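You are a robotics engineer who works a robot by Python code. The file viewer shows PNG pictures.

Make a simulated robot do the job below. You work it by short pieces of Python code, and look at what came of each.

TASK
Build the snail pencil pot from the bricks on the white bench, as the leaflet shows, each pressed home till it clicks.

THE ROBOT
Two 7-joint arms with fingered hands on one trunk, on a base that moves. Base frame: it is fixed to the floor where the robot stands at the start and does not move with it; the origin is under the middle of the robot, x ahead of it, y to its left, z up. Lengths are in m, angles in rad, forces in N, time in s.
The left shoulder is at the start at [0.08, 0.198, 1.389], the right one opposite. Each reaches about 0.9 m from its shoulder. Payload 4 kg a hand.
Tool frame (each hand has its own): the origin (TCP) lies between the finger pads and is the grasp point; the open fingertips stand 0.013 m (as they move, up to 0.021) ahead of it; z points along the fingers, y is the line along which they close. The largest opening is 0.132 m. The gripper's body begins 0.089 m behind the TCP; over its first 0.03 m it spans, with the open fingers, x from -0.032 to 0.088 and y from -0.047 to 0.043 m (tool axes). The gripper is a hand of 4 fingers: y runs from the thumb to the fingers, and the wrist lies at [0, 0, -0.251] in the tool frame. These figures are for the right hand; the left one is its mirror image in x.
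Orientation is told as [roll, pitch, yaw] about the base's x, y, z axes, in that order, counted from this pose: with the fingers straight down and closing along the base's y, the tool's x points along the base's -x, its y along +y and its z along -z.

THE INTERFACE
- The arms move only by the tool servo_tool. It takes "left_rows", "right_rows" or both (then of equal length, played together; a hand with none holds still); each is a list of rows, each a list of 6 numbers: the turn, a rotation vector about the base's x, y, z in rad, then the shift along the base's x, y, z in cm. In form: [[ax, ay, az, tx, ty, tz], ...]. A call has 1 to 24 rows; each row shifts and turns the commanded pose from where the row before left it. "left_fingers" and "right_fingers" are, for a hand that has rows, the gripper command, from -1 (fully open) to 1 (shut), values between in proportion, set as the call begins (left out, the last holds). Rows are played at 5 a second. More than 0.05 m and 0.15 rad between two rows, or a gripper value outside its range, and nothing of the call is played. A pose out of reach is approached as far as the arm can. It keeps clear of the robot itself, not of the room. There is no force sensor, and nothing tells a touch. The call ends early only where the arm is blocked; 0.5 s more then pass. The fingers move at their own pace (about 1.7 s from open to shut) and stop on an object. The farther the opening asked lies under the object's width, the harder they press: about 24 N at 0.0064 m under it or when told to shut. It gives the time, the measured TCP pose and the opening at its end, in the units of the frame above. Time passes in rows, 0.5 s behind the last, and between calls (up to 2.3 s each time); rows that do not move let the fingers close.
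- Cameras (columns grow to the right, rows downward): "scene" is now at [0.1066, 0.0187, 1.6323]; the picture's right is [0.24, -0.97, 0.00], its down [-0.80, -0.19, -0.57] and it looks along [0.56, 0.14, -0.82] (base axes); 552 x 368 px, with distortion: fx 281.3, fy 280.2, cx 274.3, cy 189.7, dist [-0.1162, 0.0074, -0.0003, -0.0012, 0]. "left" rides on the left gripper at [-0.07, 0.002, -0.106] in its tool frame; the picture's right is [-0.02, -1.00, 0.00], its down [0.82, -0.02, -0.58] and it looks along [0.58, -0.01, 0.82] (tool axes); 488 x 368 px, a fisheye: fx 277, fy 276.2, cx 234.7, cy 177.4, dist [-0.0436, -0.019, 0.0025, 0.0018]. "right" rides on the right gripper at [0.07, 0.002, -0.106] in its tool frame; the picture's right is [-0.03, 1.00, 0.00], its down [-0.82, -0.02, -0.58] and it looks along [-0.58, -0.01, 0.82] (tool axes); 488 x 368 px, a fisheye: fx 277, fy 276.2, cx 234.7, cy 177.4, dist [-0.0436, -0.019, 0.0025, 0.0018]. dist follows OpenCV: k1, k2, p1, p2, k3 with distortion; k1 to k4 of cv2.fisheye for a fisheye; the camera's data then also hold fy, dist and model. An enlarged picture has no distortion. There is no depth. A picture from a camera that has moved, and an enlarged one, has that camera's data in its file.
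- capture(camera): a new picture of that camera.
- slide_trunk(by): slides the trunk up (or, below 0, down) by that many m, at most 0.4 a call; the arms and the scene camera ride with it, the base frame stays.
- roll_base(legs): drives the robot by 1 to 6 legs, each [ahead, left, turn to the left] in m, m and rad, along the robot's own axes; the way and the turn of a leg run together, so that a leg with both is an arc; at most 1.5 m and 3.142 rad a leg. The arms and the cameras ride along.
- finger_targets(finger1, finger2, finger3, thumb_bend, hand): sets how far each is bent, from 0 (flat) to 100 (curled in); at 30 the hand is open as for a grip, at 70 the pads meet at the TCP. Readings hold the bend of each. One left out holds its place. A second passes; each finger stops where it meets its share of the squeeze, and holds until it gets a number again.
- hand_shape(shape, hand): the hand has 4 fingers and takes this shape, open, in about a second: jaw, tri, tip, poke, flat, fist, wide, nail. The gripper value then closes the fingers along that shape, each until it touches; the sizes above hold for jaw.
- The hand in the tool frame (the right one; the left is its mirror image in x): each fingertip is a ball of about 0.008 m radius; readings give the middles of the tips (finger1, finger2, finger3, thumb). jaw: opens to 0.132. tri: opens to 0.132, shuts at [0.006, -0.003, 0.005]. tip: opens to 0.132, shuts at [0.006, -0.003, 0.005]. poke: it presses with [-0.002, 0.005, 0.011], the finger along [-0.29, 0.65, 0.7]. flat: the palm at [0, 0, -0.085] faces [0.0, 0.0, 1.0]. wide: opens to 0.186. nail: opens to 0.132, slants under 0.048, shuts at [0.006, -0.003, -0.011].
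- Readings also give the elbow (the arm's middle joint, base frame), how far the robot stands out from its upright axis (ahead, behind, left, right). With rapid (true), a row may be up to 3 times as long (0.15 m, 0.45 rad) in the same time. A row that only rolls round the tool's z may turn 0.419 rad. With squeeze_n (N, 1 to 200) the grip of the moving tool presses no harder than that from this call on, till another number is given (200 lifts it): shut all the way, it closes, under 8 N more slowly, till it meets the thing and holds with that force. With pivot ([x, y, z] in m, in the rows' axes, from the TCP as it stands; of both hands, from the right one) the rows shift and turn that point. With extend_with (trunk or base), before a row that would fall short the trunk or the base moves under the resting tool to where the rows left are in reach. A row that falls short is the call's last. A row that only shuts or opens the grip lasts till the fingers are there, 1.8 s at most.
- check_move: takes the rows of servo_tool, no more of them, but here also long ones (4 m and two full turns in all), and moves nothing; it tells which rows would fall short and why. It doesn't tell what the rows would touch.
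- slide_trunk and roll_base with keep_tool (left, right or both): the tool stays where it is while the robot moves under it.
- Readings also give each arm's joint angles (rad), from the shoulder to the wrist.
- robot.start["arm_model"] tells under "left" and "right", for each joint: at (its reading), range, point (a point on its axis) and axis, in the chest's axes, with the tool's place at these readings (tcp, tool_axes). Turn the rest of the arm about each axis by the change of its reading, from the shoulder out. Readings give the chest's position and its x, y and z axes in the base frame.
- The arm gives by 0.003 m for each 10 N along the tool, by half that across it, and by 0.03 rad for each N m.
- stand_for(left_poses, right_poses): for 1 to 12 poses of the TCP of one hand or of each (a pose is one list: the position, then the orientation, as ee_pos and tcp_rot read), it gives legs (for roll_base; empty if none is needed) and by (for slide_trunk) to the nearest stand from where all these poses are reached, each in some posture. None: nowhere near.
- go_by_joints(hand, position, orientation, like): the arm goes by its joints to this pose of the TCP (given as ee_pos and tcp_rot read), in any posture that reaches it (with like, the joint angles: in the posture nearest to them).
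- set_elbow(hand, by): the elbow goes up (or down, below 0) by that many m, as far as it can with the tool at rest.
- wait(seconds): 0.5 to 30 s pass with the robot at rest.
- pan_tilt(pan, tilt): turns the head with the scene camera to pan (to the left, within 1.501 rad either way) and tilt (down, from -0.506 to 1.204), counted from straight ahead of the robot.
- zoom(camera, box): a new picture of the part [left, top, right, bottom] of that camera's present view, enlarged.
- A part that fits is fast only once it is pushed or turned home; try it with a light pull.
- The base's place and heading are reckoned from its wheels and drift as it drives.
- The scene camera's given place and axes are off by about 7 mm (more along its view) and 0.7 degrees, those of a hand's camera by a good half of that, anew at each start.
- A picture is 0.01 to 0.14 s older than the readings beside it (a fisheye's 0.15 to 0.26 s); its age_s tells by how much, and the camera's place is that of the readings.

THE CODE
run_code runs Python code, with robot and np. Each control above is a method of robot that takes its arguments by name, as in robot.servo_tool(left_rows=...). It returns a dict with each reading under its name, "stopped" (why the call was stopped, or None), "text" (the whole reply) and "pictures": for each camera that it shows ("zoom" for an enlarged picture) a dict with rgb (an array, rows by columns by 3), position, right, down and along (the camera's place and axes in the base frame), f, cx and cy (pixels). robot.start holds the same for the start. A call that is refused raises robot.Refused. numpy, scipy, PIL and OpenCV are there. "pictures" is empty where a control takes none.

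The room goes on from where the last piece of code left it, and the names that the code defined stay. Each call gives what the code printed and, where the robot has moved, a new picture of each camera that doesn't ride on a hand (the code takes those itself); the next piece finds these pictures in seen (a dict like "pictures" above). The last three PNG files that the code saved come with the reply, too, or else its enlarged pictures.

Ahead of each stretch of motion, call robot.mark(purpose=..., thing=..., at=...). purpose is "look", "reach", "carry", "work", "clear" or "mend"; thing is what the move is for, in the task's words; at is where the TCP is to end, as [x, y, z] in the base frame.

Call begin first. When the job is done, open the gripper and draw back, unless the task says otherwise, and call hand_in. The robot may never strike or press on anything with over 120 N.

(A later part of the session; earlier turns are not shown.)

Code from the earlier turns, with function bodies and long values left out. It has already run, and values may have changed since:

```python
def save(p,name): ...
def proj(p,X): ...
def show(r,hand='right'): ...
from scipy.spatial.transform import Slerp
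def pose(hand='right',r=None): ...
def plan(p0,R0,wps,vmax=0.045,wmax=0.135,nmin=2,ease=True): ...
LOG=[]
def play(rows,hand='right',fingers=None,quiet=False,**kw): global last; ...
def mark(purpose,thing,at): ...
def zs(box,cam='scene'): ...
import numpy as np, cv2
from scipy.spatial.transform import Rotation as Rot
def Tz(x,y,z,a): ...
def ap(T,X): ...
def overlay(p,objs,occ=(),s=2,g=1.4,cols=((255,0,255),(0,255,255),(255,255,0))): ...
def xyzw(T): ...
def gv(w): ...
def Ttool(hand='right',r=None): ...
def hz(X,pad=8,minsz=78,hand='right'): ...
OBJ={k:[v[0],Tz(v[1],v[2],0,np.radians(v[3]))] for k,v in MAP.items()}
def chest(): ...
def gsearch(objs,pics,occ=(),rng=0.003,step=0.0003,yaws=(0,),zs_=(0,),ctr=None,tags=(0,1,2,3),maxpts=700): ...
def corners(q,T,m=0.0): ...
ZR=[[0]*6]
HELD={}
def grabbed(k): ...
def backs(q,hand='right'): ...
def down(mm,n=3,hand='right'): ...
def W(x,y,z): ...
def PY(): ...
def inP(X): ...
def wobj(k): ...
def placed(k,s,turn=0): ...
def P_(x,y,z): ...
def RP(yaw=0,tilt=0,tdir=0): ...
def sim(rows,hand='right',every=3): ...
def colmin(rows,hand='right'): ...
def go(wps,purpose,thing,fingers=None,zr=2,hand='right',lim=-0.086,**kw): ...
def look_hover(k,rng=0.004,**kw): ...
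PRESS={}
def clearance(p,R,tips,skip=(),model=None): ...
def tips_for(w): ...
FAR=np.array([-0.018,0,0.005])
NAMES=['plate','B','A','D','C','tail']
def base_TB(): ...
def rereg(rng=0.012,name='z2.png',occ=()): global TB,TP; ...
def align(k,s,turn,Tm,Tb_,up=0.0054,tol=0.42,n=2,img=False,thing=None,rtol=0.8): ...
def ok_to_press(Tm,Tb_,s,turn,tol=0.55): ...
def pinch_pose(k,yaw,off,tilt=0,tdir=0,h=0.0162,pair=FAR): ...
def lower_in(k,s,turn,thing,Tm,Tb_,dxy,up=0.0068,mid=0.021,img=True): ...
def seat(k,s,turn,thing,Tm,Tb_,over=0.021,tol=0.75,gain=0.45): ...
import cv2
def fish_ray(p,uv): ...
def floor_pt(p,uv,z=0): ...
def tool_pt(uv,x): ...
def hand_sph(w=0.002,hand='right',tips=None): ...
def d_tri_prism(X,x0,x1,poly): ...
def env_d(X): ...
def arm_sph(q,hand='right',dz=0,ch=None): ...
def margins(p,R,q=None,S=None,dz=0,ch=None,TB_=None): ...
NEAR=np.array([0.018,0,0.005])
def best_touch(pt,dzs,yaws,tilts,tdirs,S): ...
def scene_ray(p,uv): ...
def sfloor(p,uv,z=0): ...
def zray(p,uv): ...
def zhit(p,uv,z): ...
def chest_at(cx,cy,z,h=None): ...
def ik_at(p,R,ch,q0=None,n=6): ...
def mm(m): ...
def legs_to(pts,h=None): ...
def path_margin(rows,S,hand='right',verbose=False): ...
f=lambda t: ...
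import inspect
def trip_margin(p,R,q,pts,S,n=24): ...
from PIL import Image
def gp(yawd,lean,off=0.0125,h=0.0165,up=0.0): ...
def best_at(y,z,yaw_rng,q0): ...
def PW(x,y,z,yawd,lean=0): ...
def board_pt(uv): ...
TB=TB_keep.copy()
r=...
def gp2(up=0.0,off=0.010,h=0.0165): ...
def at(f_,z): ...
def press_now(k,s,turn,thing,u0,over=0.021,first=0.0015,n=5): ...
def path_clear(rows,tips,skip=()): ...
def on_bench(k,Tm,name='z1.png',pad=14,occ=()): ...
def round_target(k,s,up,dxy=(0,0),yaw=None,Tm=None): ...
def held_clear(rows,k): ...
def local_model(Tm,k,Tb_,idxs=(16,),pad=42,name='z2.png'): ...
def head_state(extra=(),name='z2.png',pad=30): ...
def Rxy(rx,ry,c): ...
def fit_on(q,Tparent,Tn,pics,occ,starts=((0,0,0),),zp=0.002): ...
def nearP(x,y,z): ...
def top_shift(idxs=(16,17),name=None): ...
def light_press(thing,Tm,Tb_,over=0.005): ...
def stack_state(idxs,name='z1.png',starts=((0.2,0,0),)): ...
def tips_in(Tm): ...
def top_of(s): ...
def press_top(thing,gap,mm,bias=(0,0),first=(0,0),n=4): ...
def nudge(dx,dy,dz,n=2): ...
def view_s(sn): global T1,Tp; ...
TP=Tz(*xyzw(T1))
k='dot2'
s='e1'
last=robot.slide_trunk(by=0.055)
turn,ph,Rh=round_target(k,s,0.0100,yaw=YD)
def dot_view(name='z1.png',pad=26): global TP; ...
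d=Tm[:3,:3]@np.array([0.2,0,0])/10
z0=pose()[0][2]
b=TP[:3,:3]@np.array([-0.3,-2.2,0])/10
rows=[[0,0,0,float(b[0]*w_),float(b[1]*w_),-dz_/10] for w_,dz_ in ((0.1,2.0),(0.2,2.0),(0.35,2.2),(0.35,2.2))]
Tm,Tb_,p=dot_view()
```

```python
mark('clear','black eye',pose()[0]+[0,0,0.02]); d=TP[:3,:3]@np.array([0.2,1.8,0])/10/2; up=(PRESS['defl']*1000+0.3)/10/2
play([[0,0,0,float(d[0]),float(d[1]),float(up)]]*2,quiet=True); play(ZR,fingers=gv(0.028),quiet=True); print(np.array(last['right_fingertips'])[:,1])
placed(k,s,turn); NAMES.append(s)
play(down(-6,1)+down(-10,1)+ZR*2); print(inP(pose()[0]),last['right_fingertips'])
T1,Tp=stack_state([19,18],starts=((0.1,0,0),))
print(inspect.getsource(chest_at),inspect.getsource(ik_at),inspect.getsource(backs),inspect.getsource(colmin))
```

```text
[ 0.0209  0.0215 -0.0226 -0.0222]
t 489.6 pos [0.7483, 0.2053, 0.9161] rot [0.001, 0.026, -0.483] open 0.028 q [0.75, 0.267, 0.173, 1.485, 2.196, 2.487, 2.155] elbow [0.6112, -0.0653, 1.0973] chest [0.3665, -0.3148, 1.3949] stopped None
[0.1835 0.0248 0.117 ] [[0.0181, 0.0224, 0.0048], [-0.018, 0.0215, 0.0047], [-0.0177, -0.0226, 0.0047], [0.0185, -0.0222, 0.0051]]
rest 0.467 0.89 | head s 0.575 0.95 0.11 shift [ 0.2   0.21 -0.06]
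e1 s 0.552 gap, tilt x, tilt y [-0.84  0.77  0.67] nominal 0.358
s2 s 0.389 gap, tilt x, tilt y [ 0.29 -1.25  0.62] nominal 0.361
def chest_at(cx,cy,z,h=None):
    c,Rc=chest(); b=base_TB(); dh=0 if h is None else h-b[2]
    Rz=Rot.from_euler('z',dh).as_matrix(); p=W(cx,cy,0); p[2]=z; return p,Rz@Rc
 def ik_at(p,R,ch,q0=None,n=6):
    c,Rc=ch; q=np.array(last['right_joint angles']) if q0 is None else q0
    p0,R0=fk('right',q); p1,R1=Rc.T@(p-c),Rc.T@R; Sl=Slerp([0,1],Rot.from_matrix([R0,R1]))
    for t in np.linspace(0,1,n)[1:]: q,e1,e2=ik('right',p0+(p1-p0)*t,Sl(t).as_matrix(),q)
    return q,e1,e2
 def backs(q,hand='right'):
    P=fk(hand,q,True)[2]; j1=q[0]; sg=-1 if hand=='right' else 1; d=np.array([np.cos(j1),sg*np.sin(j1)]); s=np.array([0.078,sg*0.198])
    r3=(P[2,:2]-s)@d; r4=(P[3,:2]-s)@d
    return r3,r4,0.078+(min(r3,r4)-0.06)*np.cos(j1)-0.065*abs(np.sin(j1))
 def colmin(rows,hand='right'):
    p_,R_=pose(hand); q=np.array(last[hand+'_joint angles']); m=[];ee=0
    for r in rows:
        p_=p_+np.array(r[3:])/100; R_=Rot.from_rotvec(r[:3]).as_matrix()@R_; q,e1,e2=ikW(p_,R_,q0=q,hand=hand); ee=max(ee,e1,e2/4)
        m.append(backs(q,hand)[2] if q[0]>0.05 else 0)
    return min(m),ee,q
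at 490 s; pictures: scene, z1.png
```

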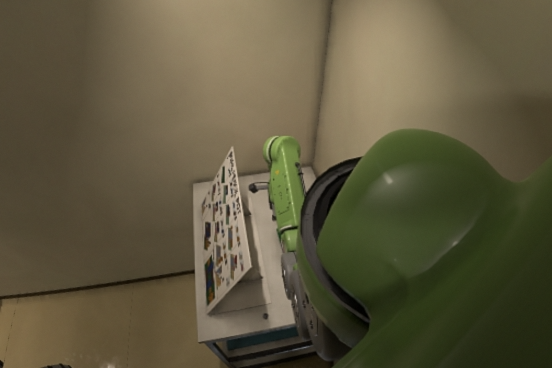

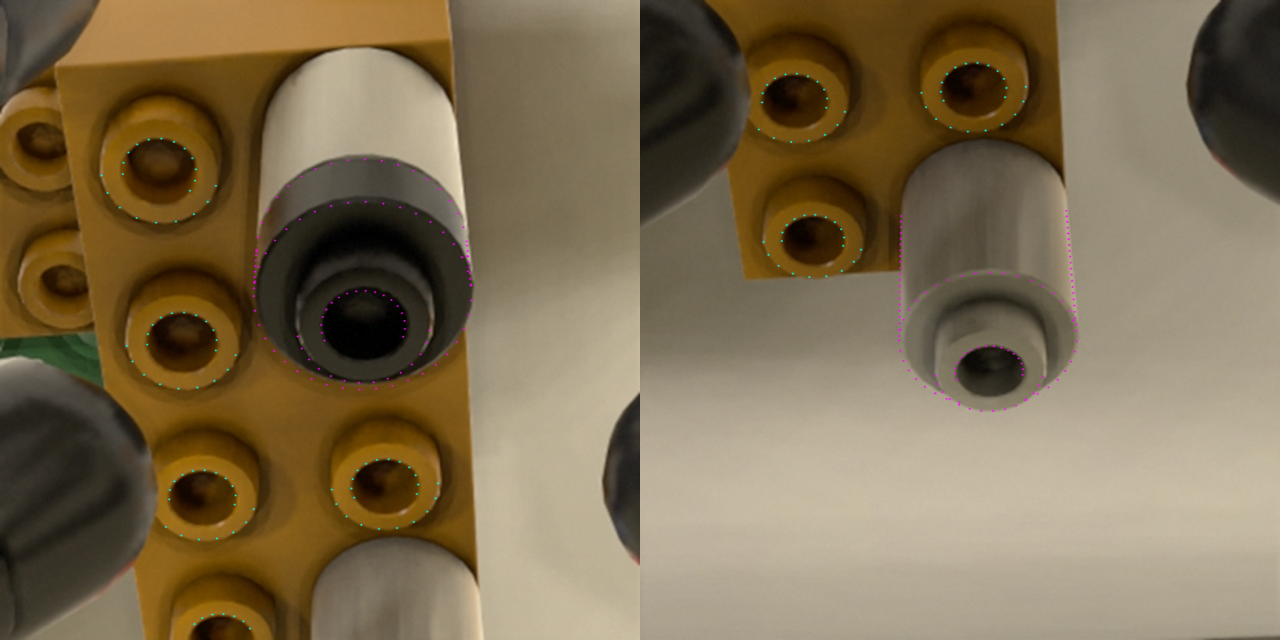

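```python
z=TP[2,3]; TP=Tz(*xyzw(T1)); TP[2,3]=z
k='dot1'; s='e2'; b=base_TB(); print(b,chest()[0][2])
S30=hand_sph(0.030)
for (cx,cy) in [(-0.58,0.17),(-0.61,0.18),(-0.64,0.19),(-0.67,0.20)]:
    ch_=chest_at(cx,cy,1.395)
    for yd,ln,pair,nm in [(28,11,NEAR,'near'),(0,11,NEAR,'near'),(10,13,NEAR,'near'),(-30,11,NEAR,'near'),(20,2,FAR,'far')]:
        pg,Rg=pinch_pose(k,np.radians(yd),0,np.radians(ln),np.radians(yd),h=0.0092,pair=pair)
        q_,e1,e2=ik_at(pg,Rg,ch_,n=14); m=margins(pg,Rg,q_,S30,ch=ch_); ph=pg+[0,0,0.05]; q2,e3,_=ik_at(ph,Rg,ch_,q0=q_); m2=margins(ph,Rg,q2,S30,ch=ch_)
        print((cx,cy),nm,yd,ln,q_.round(2),round(e1,4),'col %.3f %.3f'%(backs(q_)[2],backs(q2)[2]),'j6 %.2f'%q2[5],m['board'],m2['board'],m['gusset'])
```

```text
(np.float64(-0.4545540839123344), np.float64(0.13932702227283628), np.float64(0.6984405417501158)) 1.3949
(-0.58, 0.17) near 28 11 [ 0.55 -0.28  0.12  1.86  2.63  1.83  0.66] 0.0 col -0.046 -0.051 j6 2.05 (12.6, 67) (15.8, 65) (62.1, 29)
(-0.58, 0.17) near 0 11 [ 0.5  -0.27  0.1   1.87  2.53  1.82  1.2 ] 0.0 col -0.045 -0.050 j6 2.04 (11.1, 67) (14.7, 65) (74.7, 12)
(-0.58, 0.17) near 10 13 [ 0.52 -0.3   0.09  1.89  2.6   1.76  1.04] 0.0 col -0.049 -0.054 j6 1.98 (20.9, 67) (22.5, 65) (71.5, 25)
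(-0.58, 0.17) near -30 11 [ 0.44 -0.24  0.08  1.86  2.4   1.9   1.73] 0.0 col -0.040 -0.045 j6 2.13 (5.0, 67) (9.9, 65) (58.0, 20)
(-0.58, 0.17) far 20 2 [ 0.53 -0.3   0.17  1.82  2.47  2.04  0.71] 0.0 col -0.049 -0.055 j6 2.27 (8.3, 67) (19.5, 65) (89.4, 67)
(-0.61, 0.18) near 28 11 [ 0.6  -0.2   0.12  1.78  2.63  1.84  0.6 ] 0.0 col -0.035 -0.039 j6 2.06 (12.6, 67) (15.8, 65) (62.1, 29)
(-0.61, 0.18) near 0 11 [ 0.55 -0.19  0.1   1.79  2.54  1.83  1.15] 0.0 col -0.034 -0.038 j6 2.05 (11.1, 67) (14.7, 65) (74.7, 12)
(-0.61, 0.18) near 10 13 [ 0.57 -0.22  0.1   1.82  2.6   1.77  0.98] 0.0 col -0.038 -0.042 j6 1.99 (20.9, 67) (22.5, 65) (71.5, 25)
(-0.61, 0.18) near -30 11 [ 0.5  -0.16  0.08  1.79  2.41  1.89  1.68] 0.0 col -0.029 -0.034 j6 2.12 (5.0, 67) (9.9, 65) (58.0, 20)
(-0.61, 0.18) far 20 2 [ 0.58 -0.21  0.17  1.74  2.46  2.04  0.65] 0.0 col -0.037 -0.043 j6 2.28 (8.3, 67) (19.5, 65) (89.4, 67)
(-0.64, 0.19) near 28 11 [ 0.64 -0.11  0.12  1.69  2.64  1.85  0.56] 0.0 col -0.023 -0.027 j6 2.07 (12.6, 67) (15.8, 65) (62.1, 29)
(-0.64, 0.19) near 0 11 [ 0.6  -0.1   0.09  1.71  2.55  1.83  1.1 ] 0.0 col -0.022 -0.027 j6 2.05 (11.1, 67) (14.7, 65) (74.7, 12)
(-0.64, 0.19) near 10 13 [ 0.61 -0.13  0.09  1.74  2.61  1.77  0.93] 0.0 col -0.026 -0.030 j6 1.99 (20.9, 67) (22.5, 65) (71.5, 25)
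(-0.64, 0.19) near -30 11 [ 0.55 -0.08  0.08  1.7   2.42  1.88  1.64] 0.0 col -0.018 -0.022 j6 2.11 (5.0, 67) (9.9, 65) (58.0, 20)
(-0.64, 0.19) far 20 2 [ 0.62 -0.12  0.16  1.66  2.47  2.04  0.61] 0.0 col -0.025 -0.031 j6 2.28 (8.3, 67) (19.5, 65) (89.4, 67)
(-0.67, 0.2) near 28 11 [ 0.67 -0.01  0.11  1.6   2.65  1.84  0.53] 0.0 col -0.011 -0.015 j6 2.05 (12.6, 67) (15.8, 65) (62.1, 29)
(-0.67, 0.2) near 0 11 [ 0.63 -0.01  0.08  1.62  2.56  1.81  1.07] 0.0 col -0.010 -0.014 j6 2.03 (11.1, 67) (14.7, 65) (74.7, 12)
(-0.67, 0.2) near 10 13 [ 0.65 -0.04  0.09  1.65  2.62  1.77  0.9 ] 0.0 col -0.014 -0.018 j6 1.98 (20.9, 67) (22.5, 65) (71.5, 25)
(-0.67, 0.2) near -30 11 [0.59 0.01 0.07 1.61 2.44 1.86 1.61] 0.0 col -0.006 -0.010 j6 2.08 (5.0, 67) (9.9, 65) (58.0, 20)
(-0.67, 0.2) far 20 2 [ 0.66 -0.03  0.15  1.57  2.47  2.03  0.59] 0.0 col -0.012 -0.018 j6 2.27 (8.3, 67) (19.5, 65) (89.4, 67)
at 490 s; pictures: none, as the robot has not moved
```

```python
ST=(-0.545,0.152); ch_=chest_at(*ST,1.395)
pg,Rg=pinch_pose(k,np.radians(5),0,np.radians(12),np.radians(5),h=0.0092,pair=NEAR); q_,e1,e2=ik_at(pg,Rg,ch_,n=14); print(q_.round(2),'col %.3f'%backs(q_)[2],margins(pg,Rg,q_,S30,ch=ch_))
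for up in (0.03,0.08): q2,e3,_=ik_at(pg+[0,0,up],Rg,ch_,q0=q_); print(up,'col %.3f'%backs(q2)[2])
Rp=RP(0,np.radians(12),0); pp=P_(0.088,-0.024,0.0975)-Rp@NEAR; q2,e1,e2=ik_at(pp,Rp,ch_,n=14); print('place',q2.round(2),e1,clearance(pp,Rp,tips_for(0.005)),clearance(pp,Rp,tips_for(0.028)))
pb=P_(0.088,0,0.106); q2,e1,e2=ik_at(pb,RP(-np.pi/2),ch_,n=14); print('both',q2.round(2),e1)
p0,R0=pose(); tm=trip_margin(p0,R0,np.array(last['right_joint angles']),[ST],S30); print(tm)
if tm[0][0]>0.015 and backs(q_)[2]>-0.075:
    mark('reach','black eye',p0+TB[:3,:3]@np.array([ST[0]-b[0],ST[1]-b[1],0]))
    last=robot.roll_base(legs=legs_to([ST])); show(last); print(base_TB(),inP(pose()[0]))
    rereg(rng=0.008); print(base_TB(),inP(pose()[0]))
```

```text
[ 0.4  -0.37  0.09  1.96  2.55  1.77  1.24] col -0.070 {'board': (16.0, 67), 'gusset': (73.1, 24), 'wall': (143.7, 81), 'bench': (1.2, 0)}
0.03 col -0.069
0.08 col -0.066
place [0.88 0.52 0.08 1.16 2.58 1.88 0.76] 4.4941418964000947e-07 [('f1', 'M18', np.float64(3.9)), ('f2', 'M18', np.float64(28.1)), ('f3', 'M18', np.float64(28.1)), ('th', 'M18', np.float64(3.9))] [('f1', 'M19', np.float64(9.6)), ('f2', 'M19', np.float64(29.2)), ('f3', 'M18', np.float64(32.0)), ('th', 'M18', np.float64(12.0))]
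both [ 0.83  0.68 -0.01  1.03  2.43  2.09  2.28] 8.874158287887298e-07
[(0.0212, 'board', np.float64(1.0), 62)]
t 491.4 pos [0.6971, 0.1269, 0.9181] rot [0.007, 0.024, -0.484] open 0.0281 q [0.749, 0.269, 0.173, 1.484, 2.196, 2.485, 2.157] elbow [0.5609, -0.14, 1.0979] chest [0.3131, -0.3939, 1.3943] stopped None
(np.float64(-0.5474208739710572), np.float64(0.14833364784455272), np.float64(0.6994405417501159)) [0.0905 0.0362 0.119 ]
rereg s 0.505 0.87 moved [ 0.17 -2.33 -0.33] [-0.11 -0.09 -0.13]
(np.float64(-0.5480389059167589), np.float64(0.14921137528633177), np.float64(0.7016960159152432)) [0.0902 0.0385 0.119 ]
at 491 s; pictures: scene, z2.png
```

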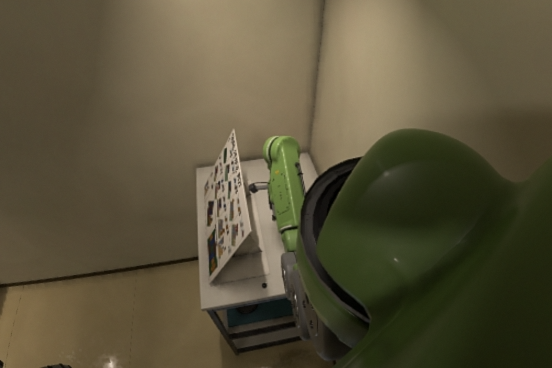

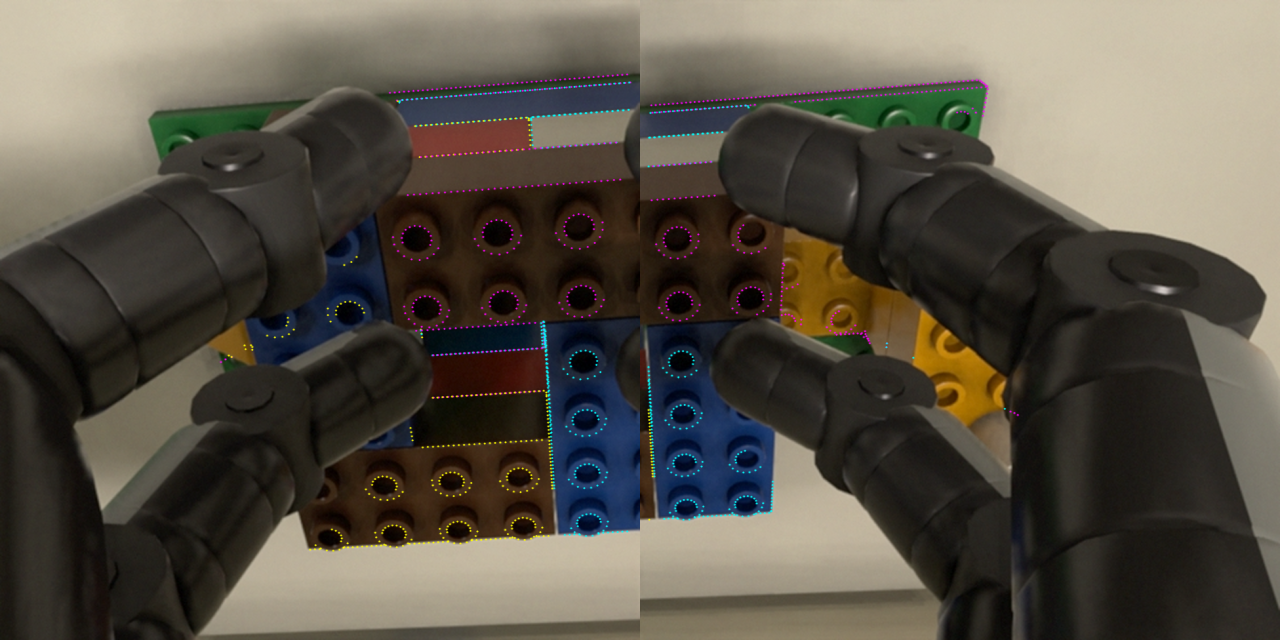

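```python
pz=robot.zoom(camera='scene',box=[195,225,300,315])['pictures']['zoom']; im=np.clip(pz['rgb'].astype(float)*1.4,0,255).astype('uint8').copy()
for X,c_ in [(W(-0.099,0.124,0.005),(255,0,255)),(W(-0.063,0.143,0.264),(0,255,255)),(W(-0.063,0.292,0),(0,255,255)),(W(0.021,0.107,0),(255,255,0))]:
    uv=np.array(proj(pz,np.array([X]))).ravel(); cv2.drawMarker(im,(int(uv[0]),int(uv[1])),c_,cv2.MARKER_CROSS,9,1)
Image.fromarray(im).resize((im.shape[1]*2,im.shape[0]*2),Image.LANCZOS).save('z1.png')
YD=np.radians(5); LN=np.radians(12)
pg,Rg=pinch_pose(k,YD,0,LN,YD,h=0.0092,pair=NEAR); ph=pg+[0,0,0.022]; p0,R0=pose(); Rs=Slerp([0,1],Rot.from_matrix([R0,Rg])); f_=lambda t:Rs(t).as_matrix()
wps=[(W(0.035,0.035,0.104),f_(0.3)),(W(-0.030,0.046,0.078),f_(0.68)),(W(-0.070,0.085,0.054),f_(0.94)),(ph,Rg)]
rows=plan(p0,R0,wps,vmax=0.04); print(len(rows),path_margin(rows,S30),path_clear(rows,tips_for(0.028))); sim(rows,every=2)
```

```text
14 (14.2, 2, {'board': (28.3, 62), 'gusset': (14.2, 62), 'wall': (161.9, 81), 'bench': (95.7, 36)}) (np.float64(17.6), 13, ('f1', 'dot1', np.float64(17.6)))
0 [0.082 0.037 0.117] wrist [0.079 0.033 0.368] [0.75 0.23 0.19 1.51 2.19 2.48 2.09] 0.0 0.0 col 0.018
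2 [0.054 0.035 0.11 ] wrist [0.044 0.036 0.361] [0.74 0.1  0.23 1.62 2.18 2.46 1.85] 0.0 0.0 col 0.003
4 [0.025 0.035 0.101] wrist [0.006 0.04  0.351] [ 0.74 -0.03  0.24  1.73  2.22  2.39  1.62] 0.0 0.0 col -0.013
6 [-0.005  0.038  0.09 ] wrist [-0.033  0.044  0.339] [ 0.73 -0.15  0.24  1.83  2.28  2.29  1.42] 0.0 0.0 col -0.028
8 [-0.031  0.047  0.077] wrist [-0.068  0.051  0.326] [ 0.71 -0.25  0.22  1.92  2.37  2.17  1.25] 0.0 0.0 col -0.042
10 [-0.057  0.066  0.064] wrist [-0.103  0.067  0.31 ] [ 0.65 -0.35  0.19  1.99  2.45  2.03  1.11] 0.0 0.0 col -0.055
12 [-0.078  0.108  0.046] wrist [-0.129  0.104  0.291] [ 0.48 -0.4   0.15  2.01  2.5   1.89  1.14] 0.0 0.0 col -0.068
13 [-0.082  0.125  0.04 ] wrist [-0.134  0.121  0.285] [ 0.41 -0.4   0.14  2.    2.51  1.86  1.19] 0.0 0.0 col -0.069
at 491 s; pictures: z1.png
```

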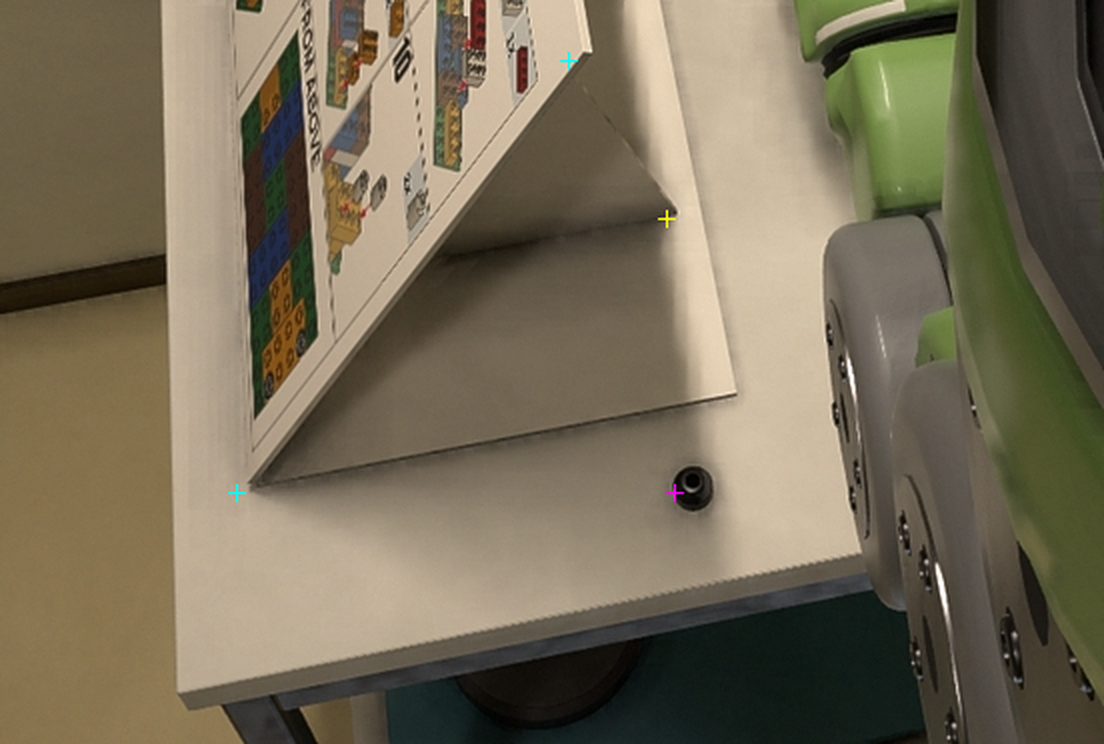

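```python
wps[0]=(W(0.035,0.029,0.104),f_(0.32)); wps[1]=(W(-0.030,0.042,0.078),f_(0.68))
print(path_margin(plan(p0,R0,wps,vmax=0.04),S30))
if go(wps,'reach','black eye',vmax=0.04):
    print(last['right_fingertips']); look_hover(k,rng=0.007)
    pic=robot.capture(camera='right')['pictures']['right']
    Image.fromarray(np.clip(pic['rgb'].astype(float)*1.2,0,255).astype('uint8')).resize((976,736),Image.LANCZOS).save('a.png')
```

```text
(18.7, 13, {'board': (18.7, 66), 'gusset': (73.4, 24), 'wall': (144.8, 81), 'bench': (23.2, 0)})
rows 14 col -0.069 ikerr 0.0000 every row is in reach
t 494.6 pos [0.5422, 0.0123, 0.8382] rot [-0.012, -0.207, 1.202] open 0.0281 q [0.393, -0.407, 0.155, 1.988, 2.496, 1.862, 1.197] elbow [0.4764, -0.3395, 1.0697] chest [0.3148, -0.391, 1.3941] stopped None
[[0.0181, 0.0224, 0.0048], [-0.018, 0.0215, 0.0047], [-0.0177, -0.0226, 0.0047], [0.0185, -0.0222, 0.0051]]
dot1 s 0.46 inl 0.97 moved [-0.15 -0.91  0.24  0.    0.    0.  ] [-0.0999  0.1237  0.0002 -0.    ]
  free [-0.   -0.01  0.01  0.    0.    0.  ]
at 495 s; pictures: scene, z1.png, a.png
```

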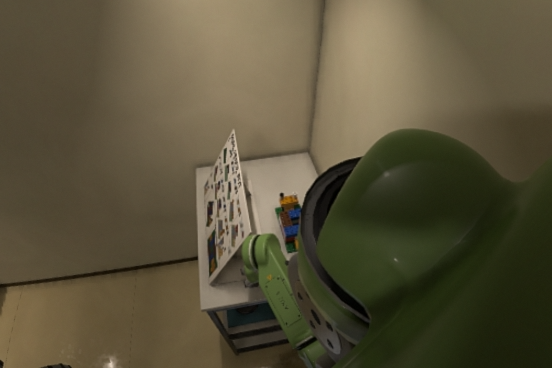

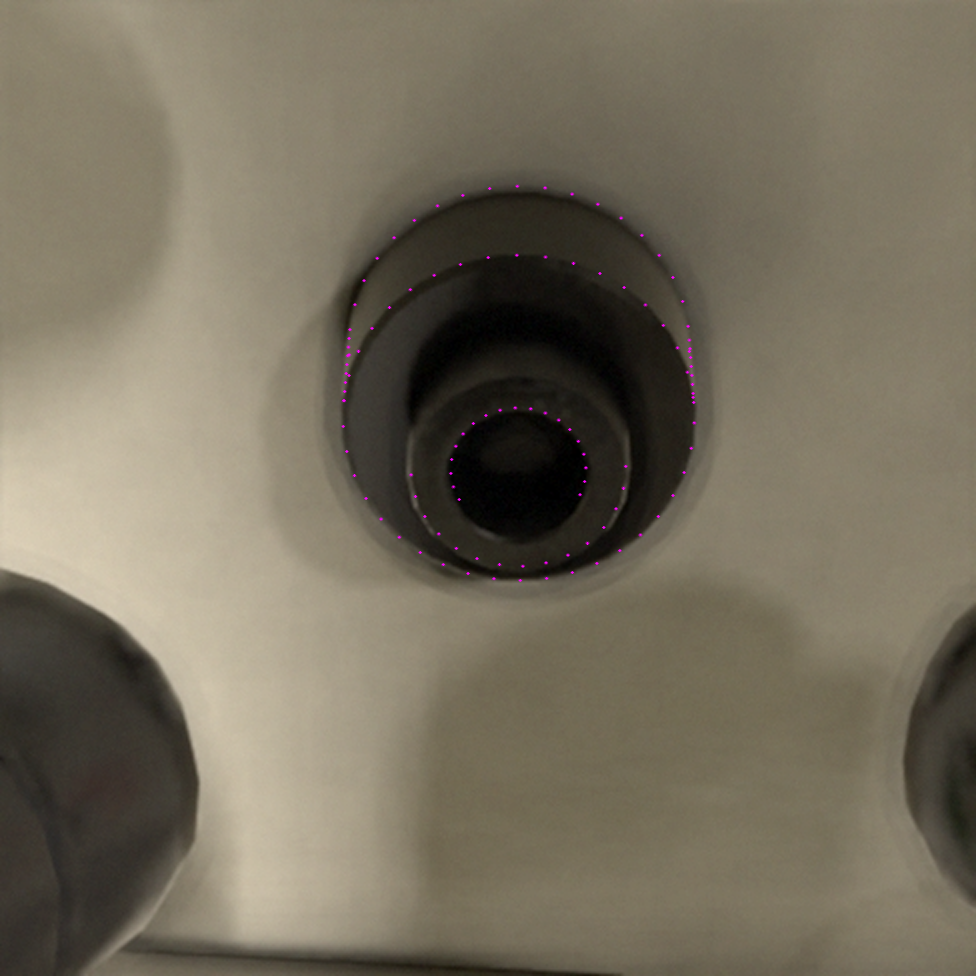

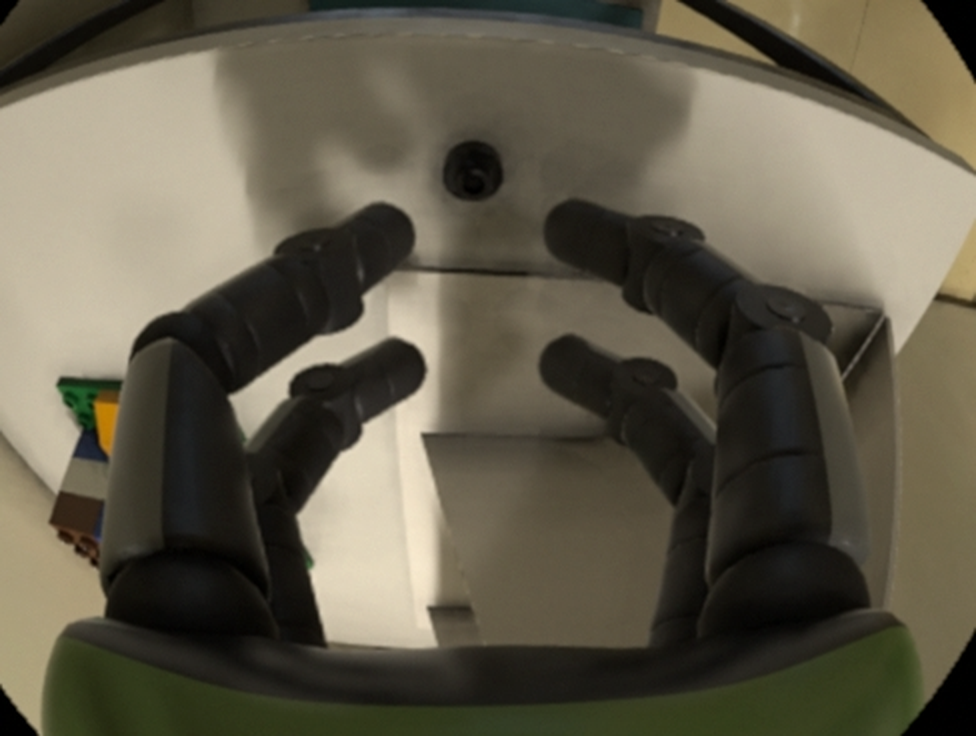

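```python
pg,Rg=pinch_pose(k,YD,0,LN,YD,h=0.0083,pair=np.array([0.0183,0,0.005]))
if go([(pg+[0,0,0.009],Rg),(pg+[0,0,0.002],Rg),(pg,Rg)],'reach','black eye',zr=2,vmax=0.008):
    print((pose()[0]-pg)*1000,last['right_fingertips']); look_hover(k,rng=0.002); Hd=np.linalg.inv(Ttool())@wobj(k)[1]
    print('foot in tool',Hd[:3,3]*1000,'axis at 9 mm',ap(Hd,np.array([[0,0,0.009]]))*1000)
```

```text
rows 4 col -0.072 ikerr 0.0000 every row is in reach
t 495.9 pos [0.5438, 0.0112, 0.8182] rot [0.001, -0.208, 1.199] open 0.029 q [0.412, -0.394, 0.122, 1.946, 2.553, 1.772, 1.225] elbow [0.4728, -0.3412, 1.0688] chest [0.3142, -0.3928, 1.3951] stopped None
[1.0806 1.2962 1.8953] [[0.0175, 0.0208, 0.005], [-0.018, 0.0215, 0.0047], [-0.0177, -0.0226, 0.0047], [0.0185, -0.0222, 0.0051]]
dot1 s 0.393 inl 1.0 moved [ 0.77  1.2  -0.32  0.    0.    0.  ] [-0.0985  0.1236 -0.0001 -0.    ]
  free [ 0.02  0.04 -0.07  0.    0.    0.  ]
foot in tool [20.6649  0.2257 15.2766] axis at 9 mm [[18.8064  0.2345  6.4706]]
at 496 s; pictures: scene, z1.png
```

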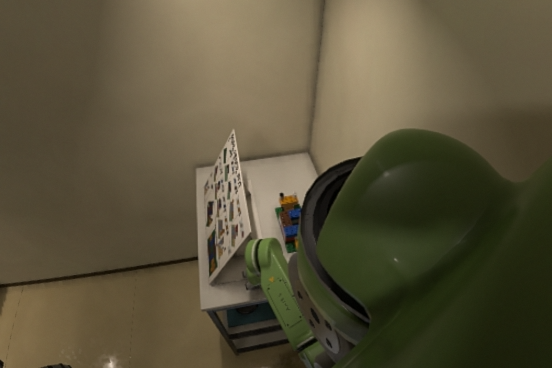

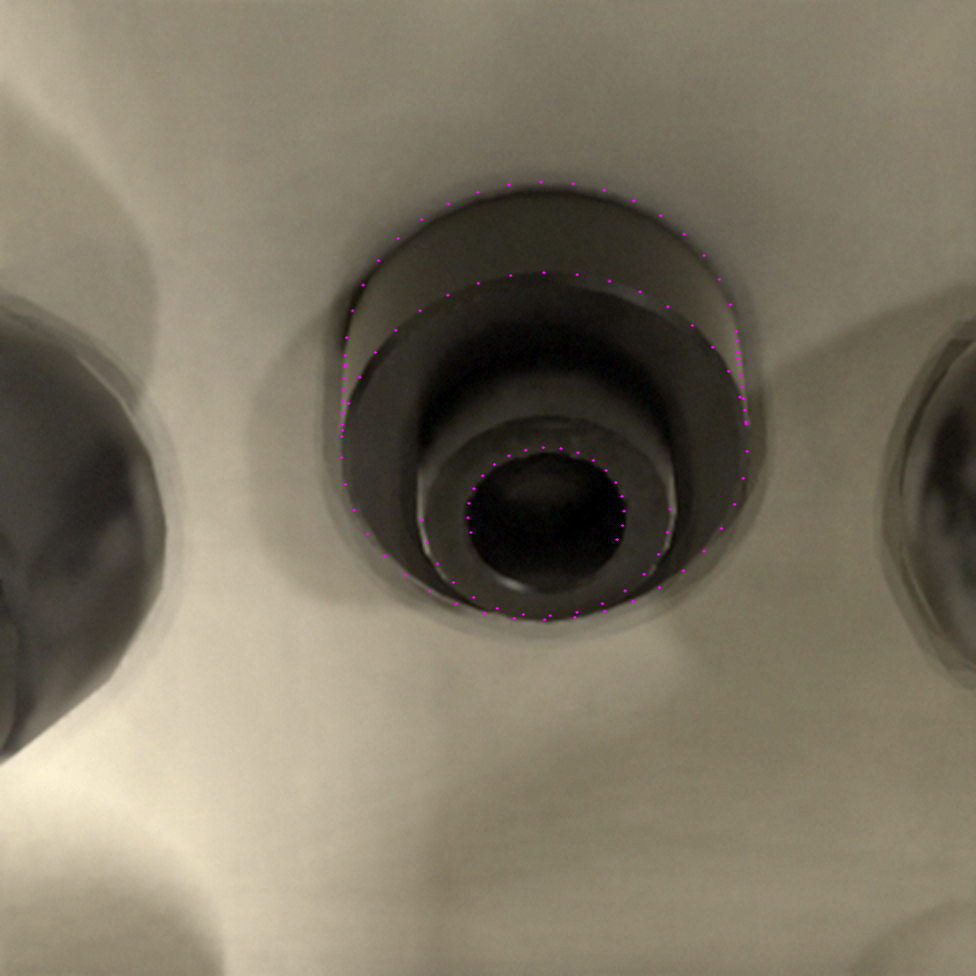

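```python
dv=pose()[1]@np.array([0.04,0,0])
play([[0,0,0,float(dv[0]),float(dv[1]),0.05]]+ZR*4+down(1.2,3)+ZR*2,fingers=1,quiet=True,squeeze_n=8); print(last['right_fingertips'],last['time'])
grabbed(k); p=hz(corners(*wobj(k)),pad=16); Image.fromarray(np.clip(p['rgb'].astype(float)*2.4,0,255).astype('uint8')).resize((976,976),Image.LANCZOS).save('z2.png')
def dot_depth(ts,name='z1.png',R=None):
    Tt=Ttool(); T0=Tt@HELD[k]; p=hz(corners(OBJ[k][0],T0),pad=16); cam=np.array(p['position']); d=T0[:3,3]-cam; d/=np.linalg.norm(d); res=[]
    for t_ in ts:
        T=T0.copy(); T[:3,3]+=d*t_/1000
        if R is not None: T[:3,:3]=R
        d0,s_=gsearch([(OBJ[k][0],T)],[p],[],0.003,0.0001,(0,),(0,)); T=d0@T; res.append((s_,T)); print(t_,round(float(s_),3),((np.linalg.inv(Tt)@T)[:3,3]*1000).round(2),inP(T[:3,3]).round(4))
    s_,T=max(res,key=lambda r:r[0]); save(overlay(p,[(OBJ[k][0],T)],g=2.2),name); return T
T=dot_depth((-3,-1.5,0,1.5,3),R=TB[:3,:3]); HB=np.linalg.inv(Ttool())@T
```

```text
[[0.0177, 0.0117, 0.0049], [-0.0179, 0.0064, 0.0043], [-0.0172, -0.0053, 0.0049], [0.018, -0.0136, 0.005]] 498.1
-3 0.343 [21.93 -1.32 11.88] [-0.1014  0.1211  0.0024]
-1.5 0.37 [21.45 -1.43 13.27] [-0.1007  0.1211  0.0012]
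0 0.373 [20.88 -1.51 14.68] [-0.0998  0.1211 -0.0001]
1.5 0.366 [20.43 -1.53 16.06] [-0.0991  0.1212 -0.0013]
3 0.353 [19.77 -1.57 17.49] [-0.0982  0.1212 -0.0026]
at 498 s; pictures: scene, z2.png, z1.png
```

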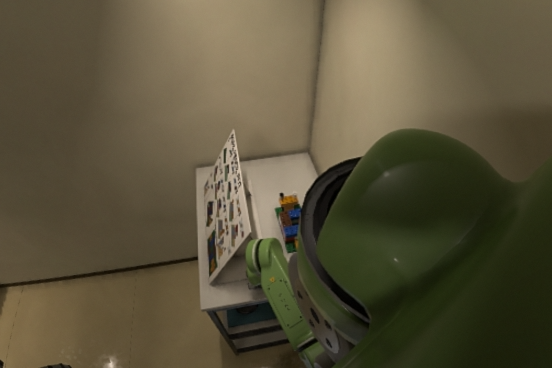

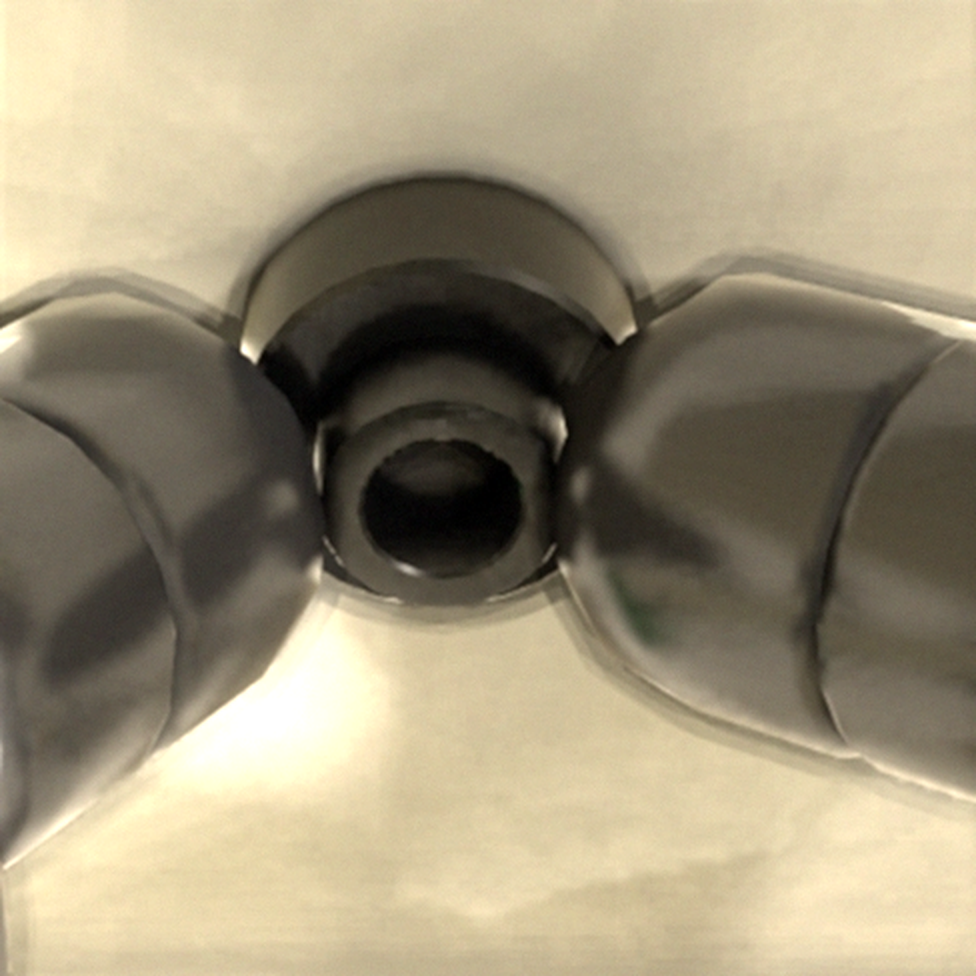

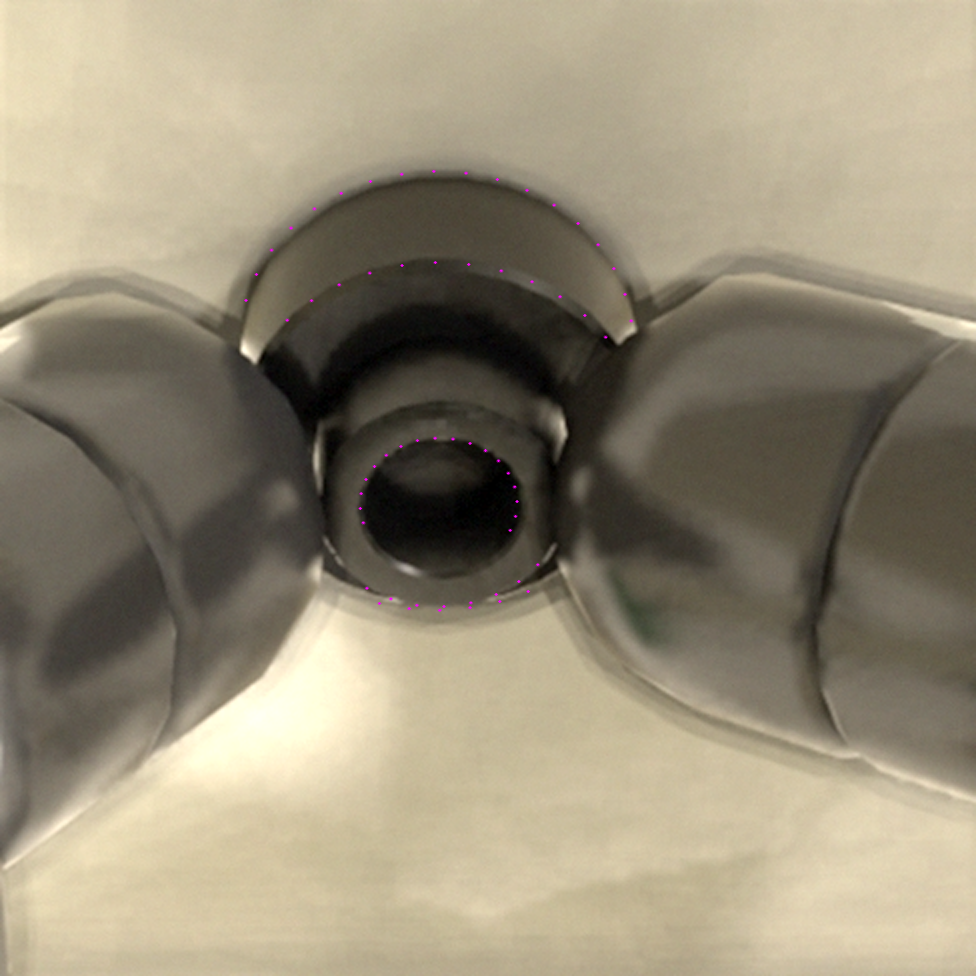

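```python
import inspect
print(ZR, inP(pose()[0]), last['right_fingertips'], HELD.keys())
```

```text
[[0, 0, 0, 0, 0, 0]] [-0.0827  0.1241  0.0186] [[0.0177, 0.0117, 0.0049], [-0.0179, 0.0064, 0.0043], [-0.0172, -0.0053, 0.0049], [0.018, -0.0136, 0.005]] dict_keys(['dot1'])
at 498 s; pictures: none, as the robot has not moved
```

```python
HELD[k]=HB.copy()
mark('carry','black eye',pose()[0]+[0,0,0.012]); play(down(-1.5,1)+down(-3.5,1)+down(-7,1)+ZR*2)
print(last['right_fingertips'])
Td=dot_depth([-2,0,2,3,4,5,6,8],R=TB[:3,:3])
```

```text
t 499.6 pos [0.544, 0.0101, 0.8282] rot [0.007, -0.208, 1.202] open 0.0036 q [0.419, -0.408, 0.136, 1.972, 2.546, 1.801, 1.204] elbow [0.4756, -0.3445, 1.0695] chest [0.3146, -0.3914, 1.3956] stopped None
[[0.0181, 0.0091, 0.0052], [-0.0177, 0.008, 0.0049], [-0.0182, -0.0047, 0.0049], [0.0174, -0.0102, 0.0037]]
-2 0.306 [19.68  0.43 13.22] [-0.0989  0.1232  0.0121]
0 0.293 [22.67  0.46 14.32] [-0.1015  0.123   0.0104]
2 0.311 [22.07  0.42 16.17] [-0.1006  0.123   0.0088]
3 0.305 [21.81  0.37 17.09] [-0.1001  0.123   0.0079]
4 0.319 [21.07 -0.12 18.1 ] [-0.0992  0.1226  0.0071]
5 0.319 [20.81 -0.16 19.02] [-0.0987  0.1226  0.0062]
6 0.321 [20.55 -0.2  19.94] [-0.0983  0.1226  0.0054]
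8 0.316 [19.98 -0.16 21.79] [-0.0973  0.1228  0.0037]
at 500 s; pictures: scene, z1.png
```

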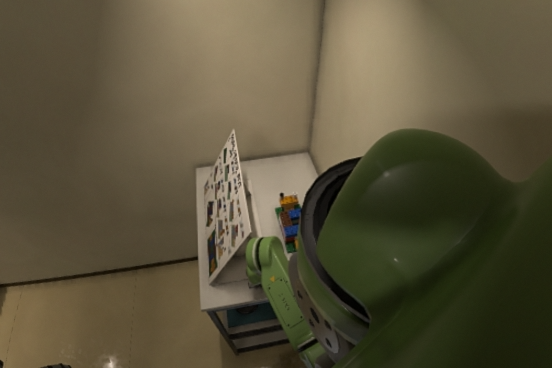

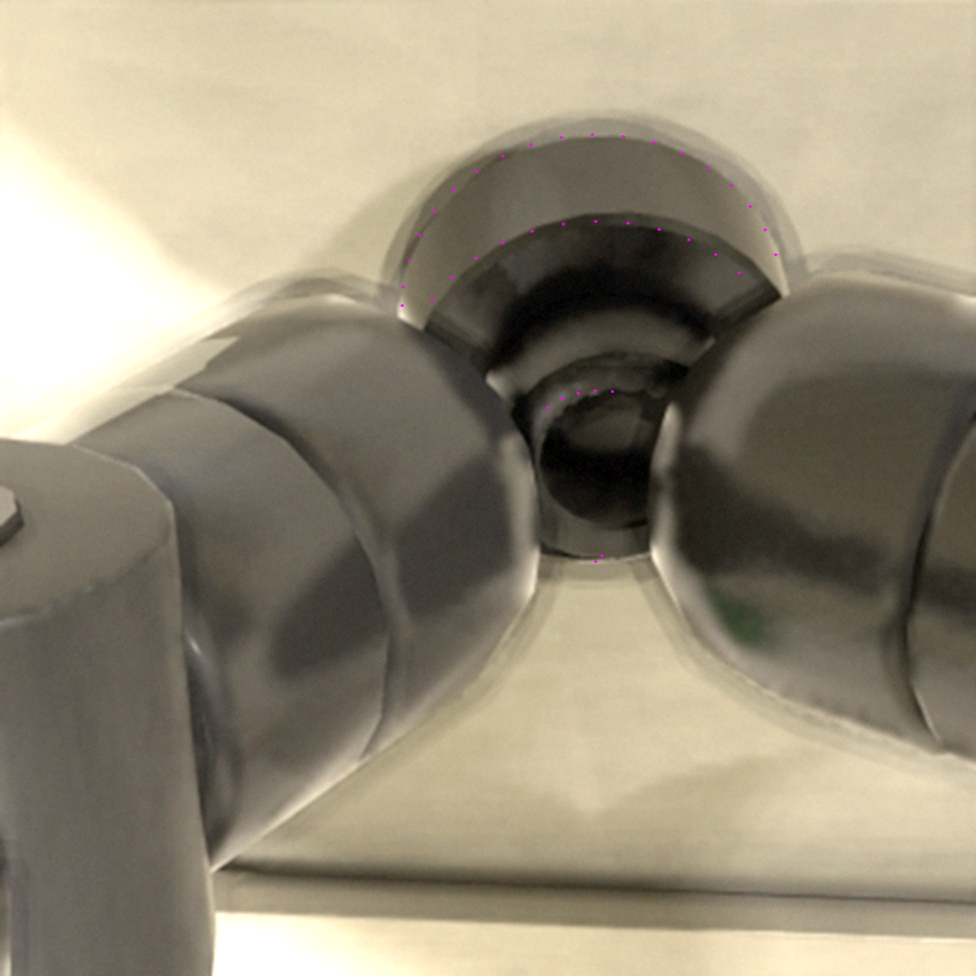

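```python
Td=dot_depth([3,4,5,6,7,8,10,12,13],R=TB[:3,:3],name='z1.png')
p=robot.capture(camera='scene')['pictures']['scene']
uv=proj(p,np.array([Td[:3,3]]))[0]; print(uv)
pz=zs([int(uv[0]-40),int(uv[1]-30),int(uv[0]+40),int(min(368,uv[1]+30))],'scene'); save(pz,'z2.png')
pl=robot.capture(camera='left')['pictures']['left']; print(proj(pl,np.array([Td[:3,3]])))
pr=robot.capture(camera='right')['pictures']['right']; save(np.array(Image.fromarray(pr['rgb']).resize((976,736))),'z3.png')
```

```text
3 0.295 [21.81  0.37 17.09] [-0.1001  0.123   0.0079]
4 0.296 [21.07 -0.12 18.1 ] [-0.0992  0.1226  0.0071]
5 0.305 [20.84 -0.07 19.02] [-0.0988  0.1227  0.0062]
6 0.308 [20.59 -0.11 19.93] [-0.0983  0.1227  0.0054]
7 0.314 [20.24 -0.12 20.87] [-0.0978  0.1228  0.0045]
8 0.308 [19.98 -0.16 21.79] [-0.0973  0.1228  0.0037]
10 0.276 [19.37 -0.21 23.64] [-0.0964  0.1228  0.002 ]
12 0.272 [18.84 -0.07 25.48] [-0.0955  0.1231  0.0003]
13 0.276 [18.52  0.02 26.41] [-0.095   0.1232 -0.0005]
[262.667  286.3327]
[[490.3794 225.7909]]
at 500 s; pictures: z1.png, z2.png, z3.png
```

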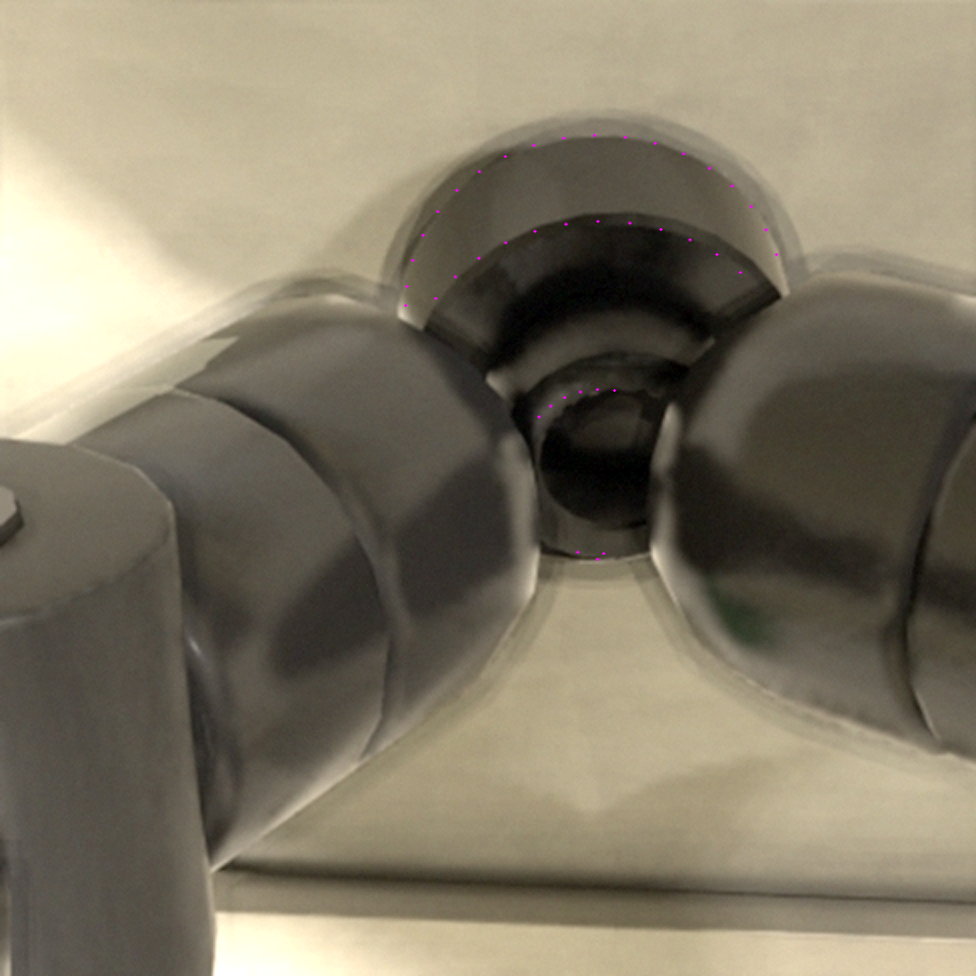

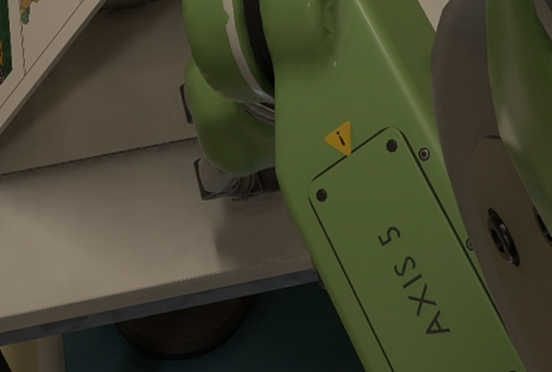

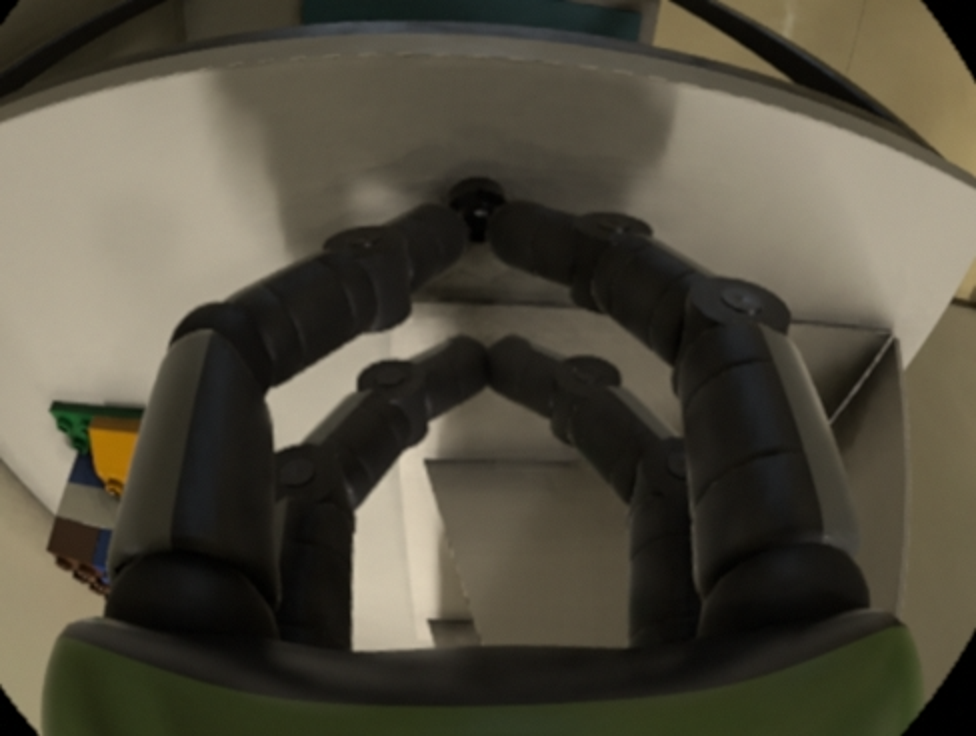

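```python
r=robot.capture(camera='right'); print(r['time'],r['right_fingertips'],r['right_opening'] if 'right_opening' in r else [x for x in r.keys()])
for h,rows,f,l in LOG[-16:]:
    t=l['right_fingertips']; print(round(l['time'],1),len(rows),f,inP(np.array(l['right_ee_pos'])).round(4),t)
```

```text
Traceback (most recent call last):
  File "code293", line 1, in <module>
    r=robot.capture(camera='right'); print(r['time'],r['right_fingertips'],r['right_opening'] if 'right_opening' in r else [x for x in r.keys()])
                                           ~^^^^^^^^
KeyError: 'time'
at 500 s; pictures: none, as the robot has not moved
```

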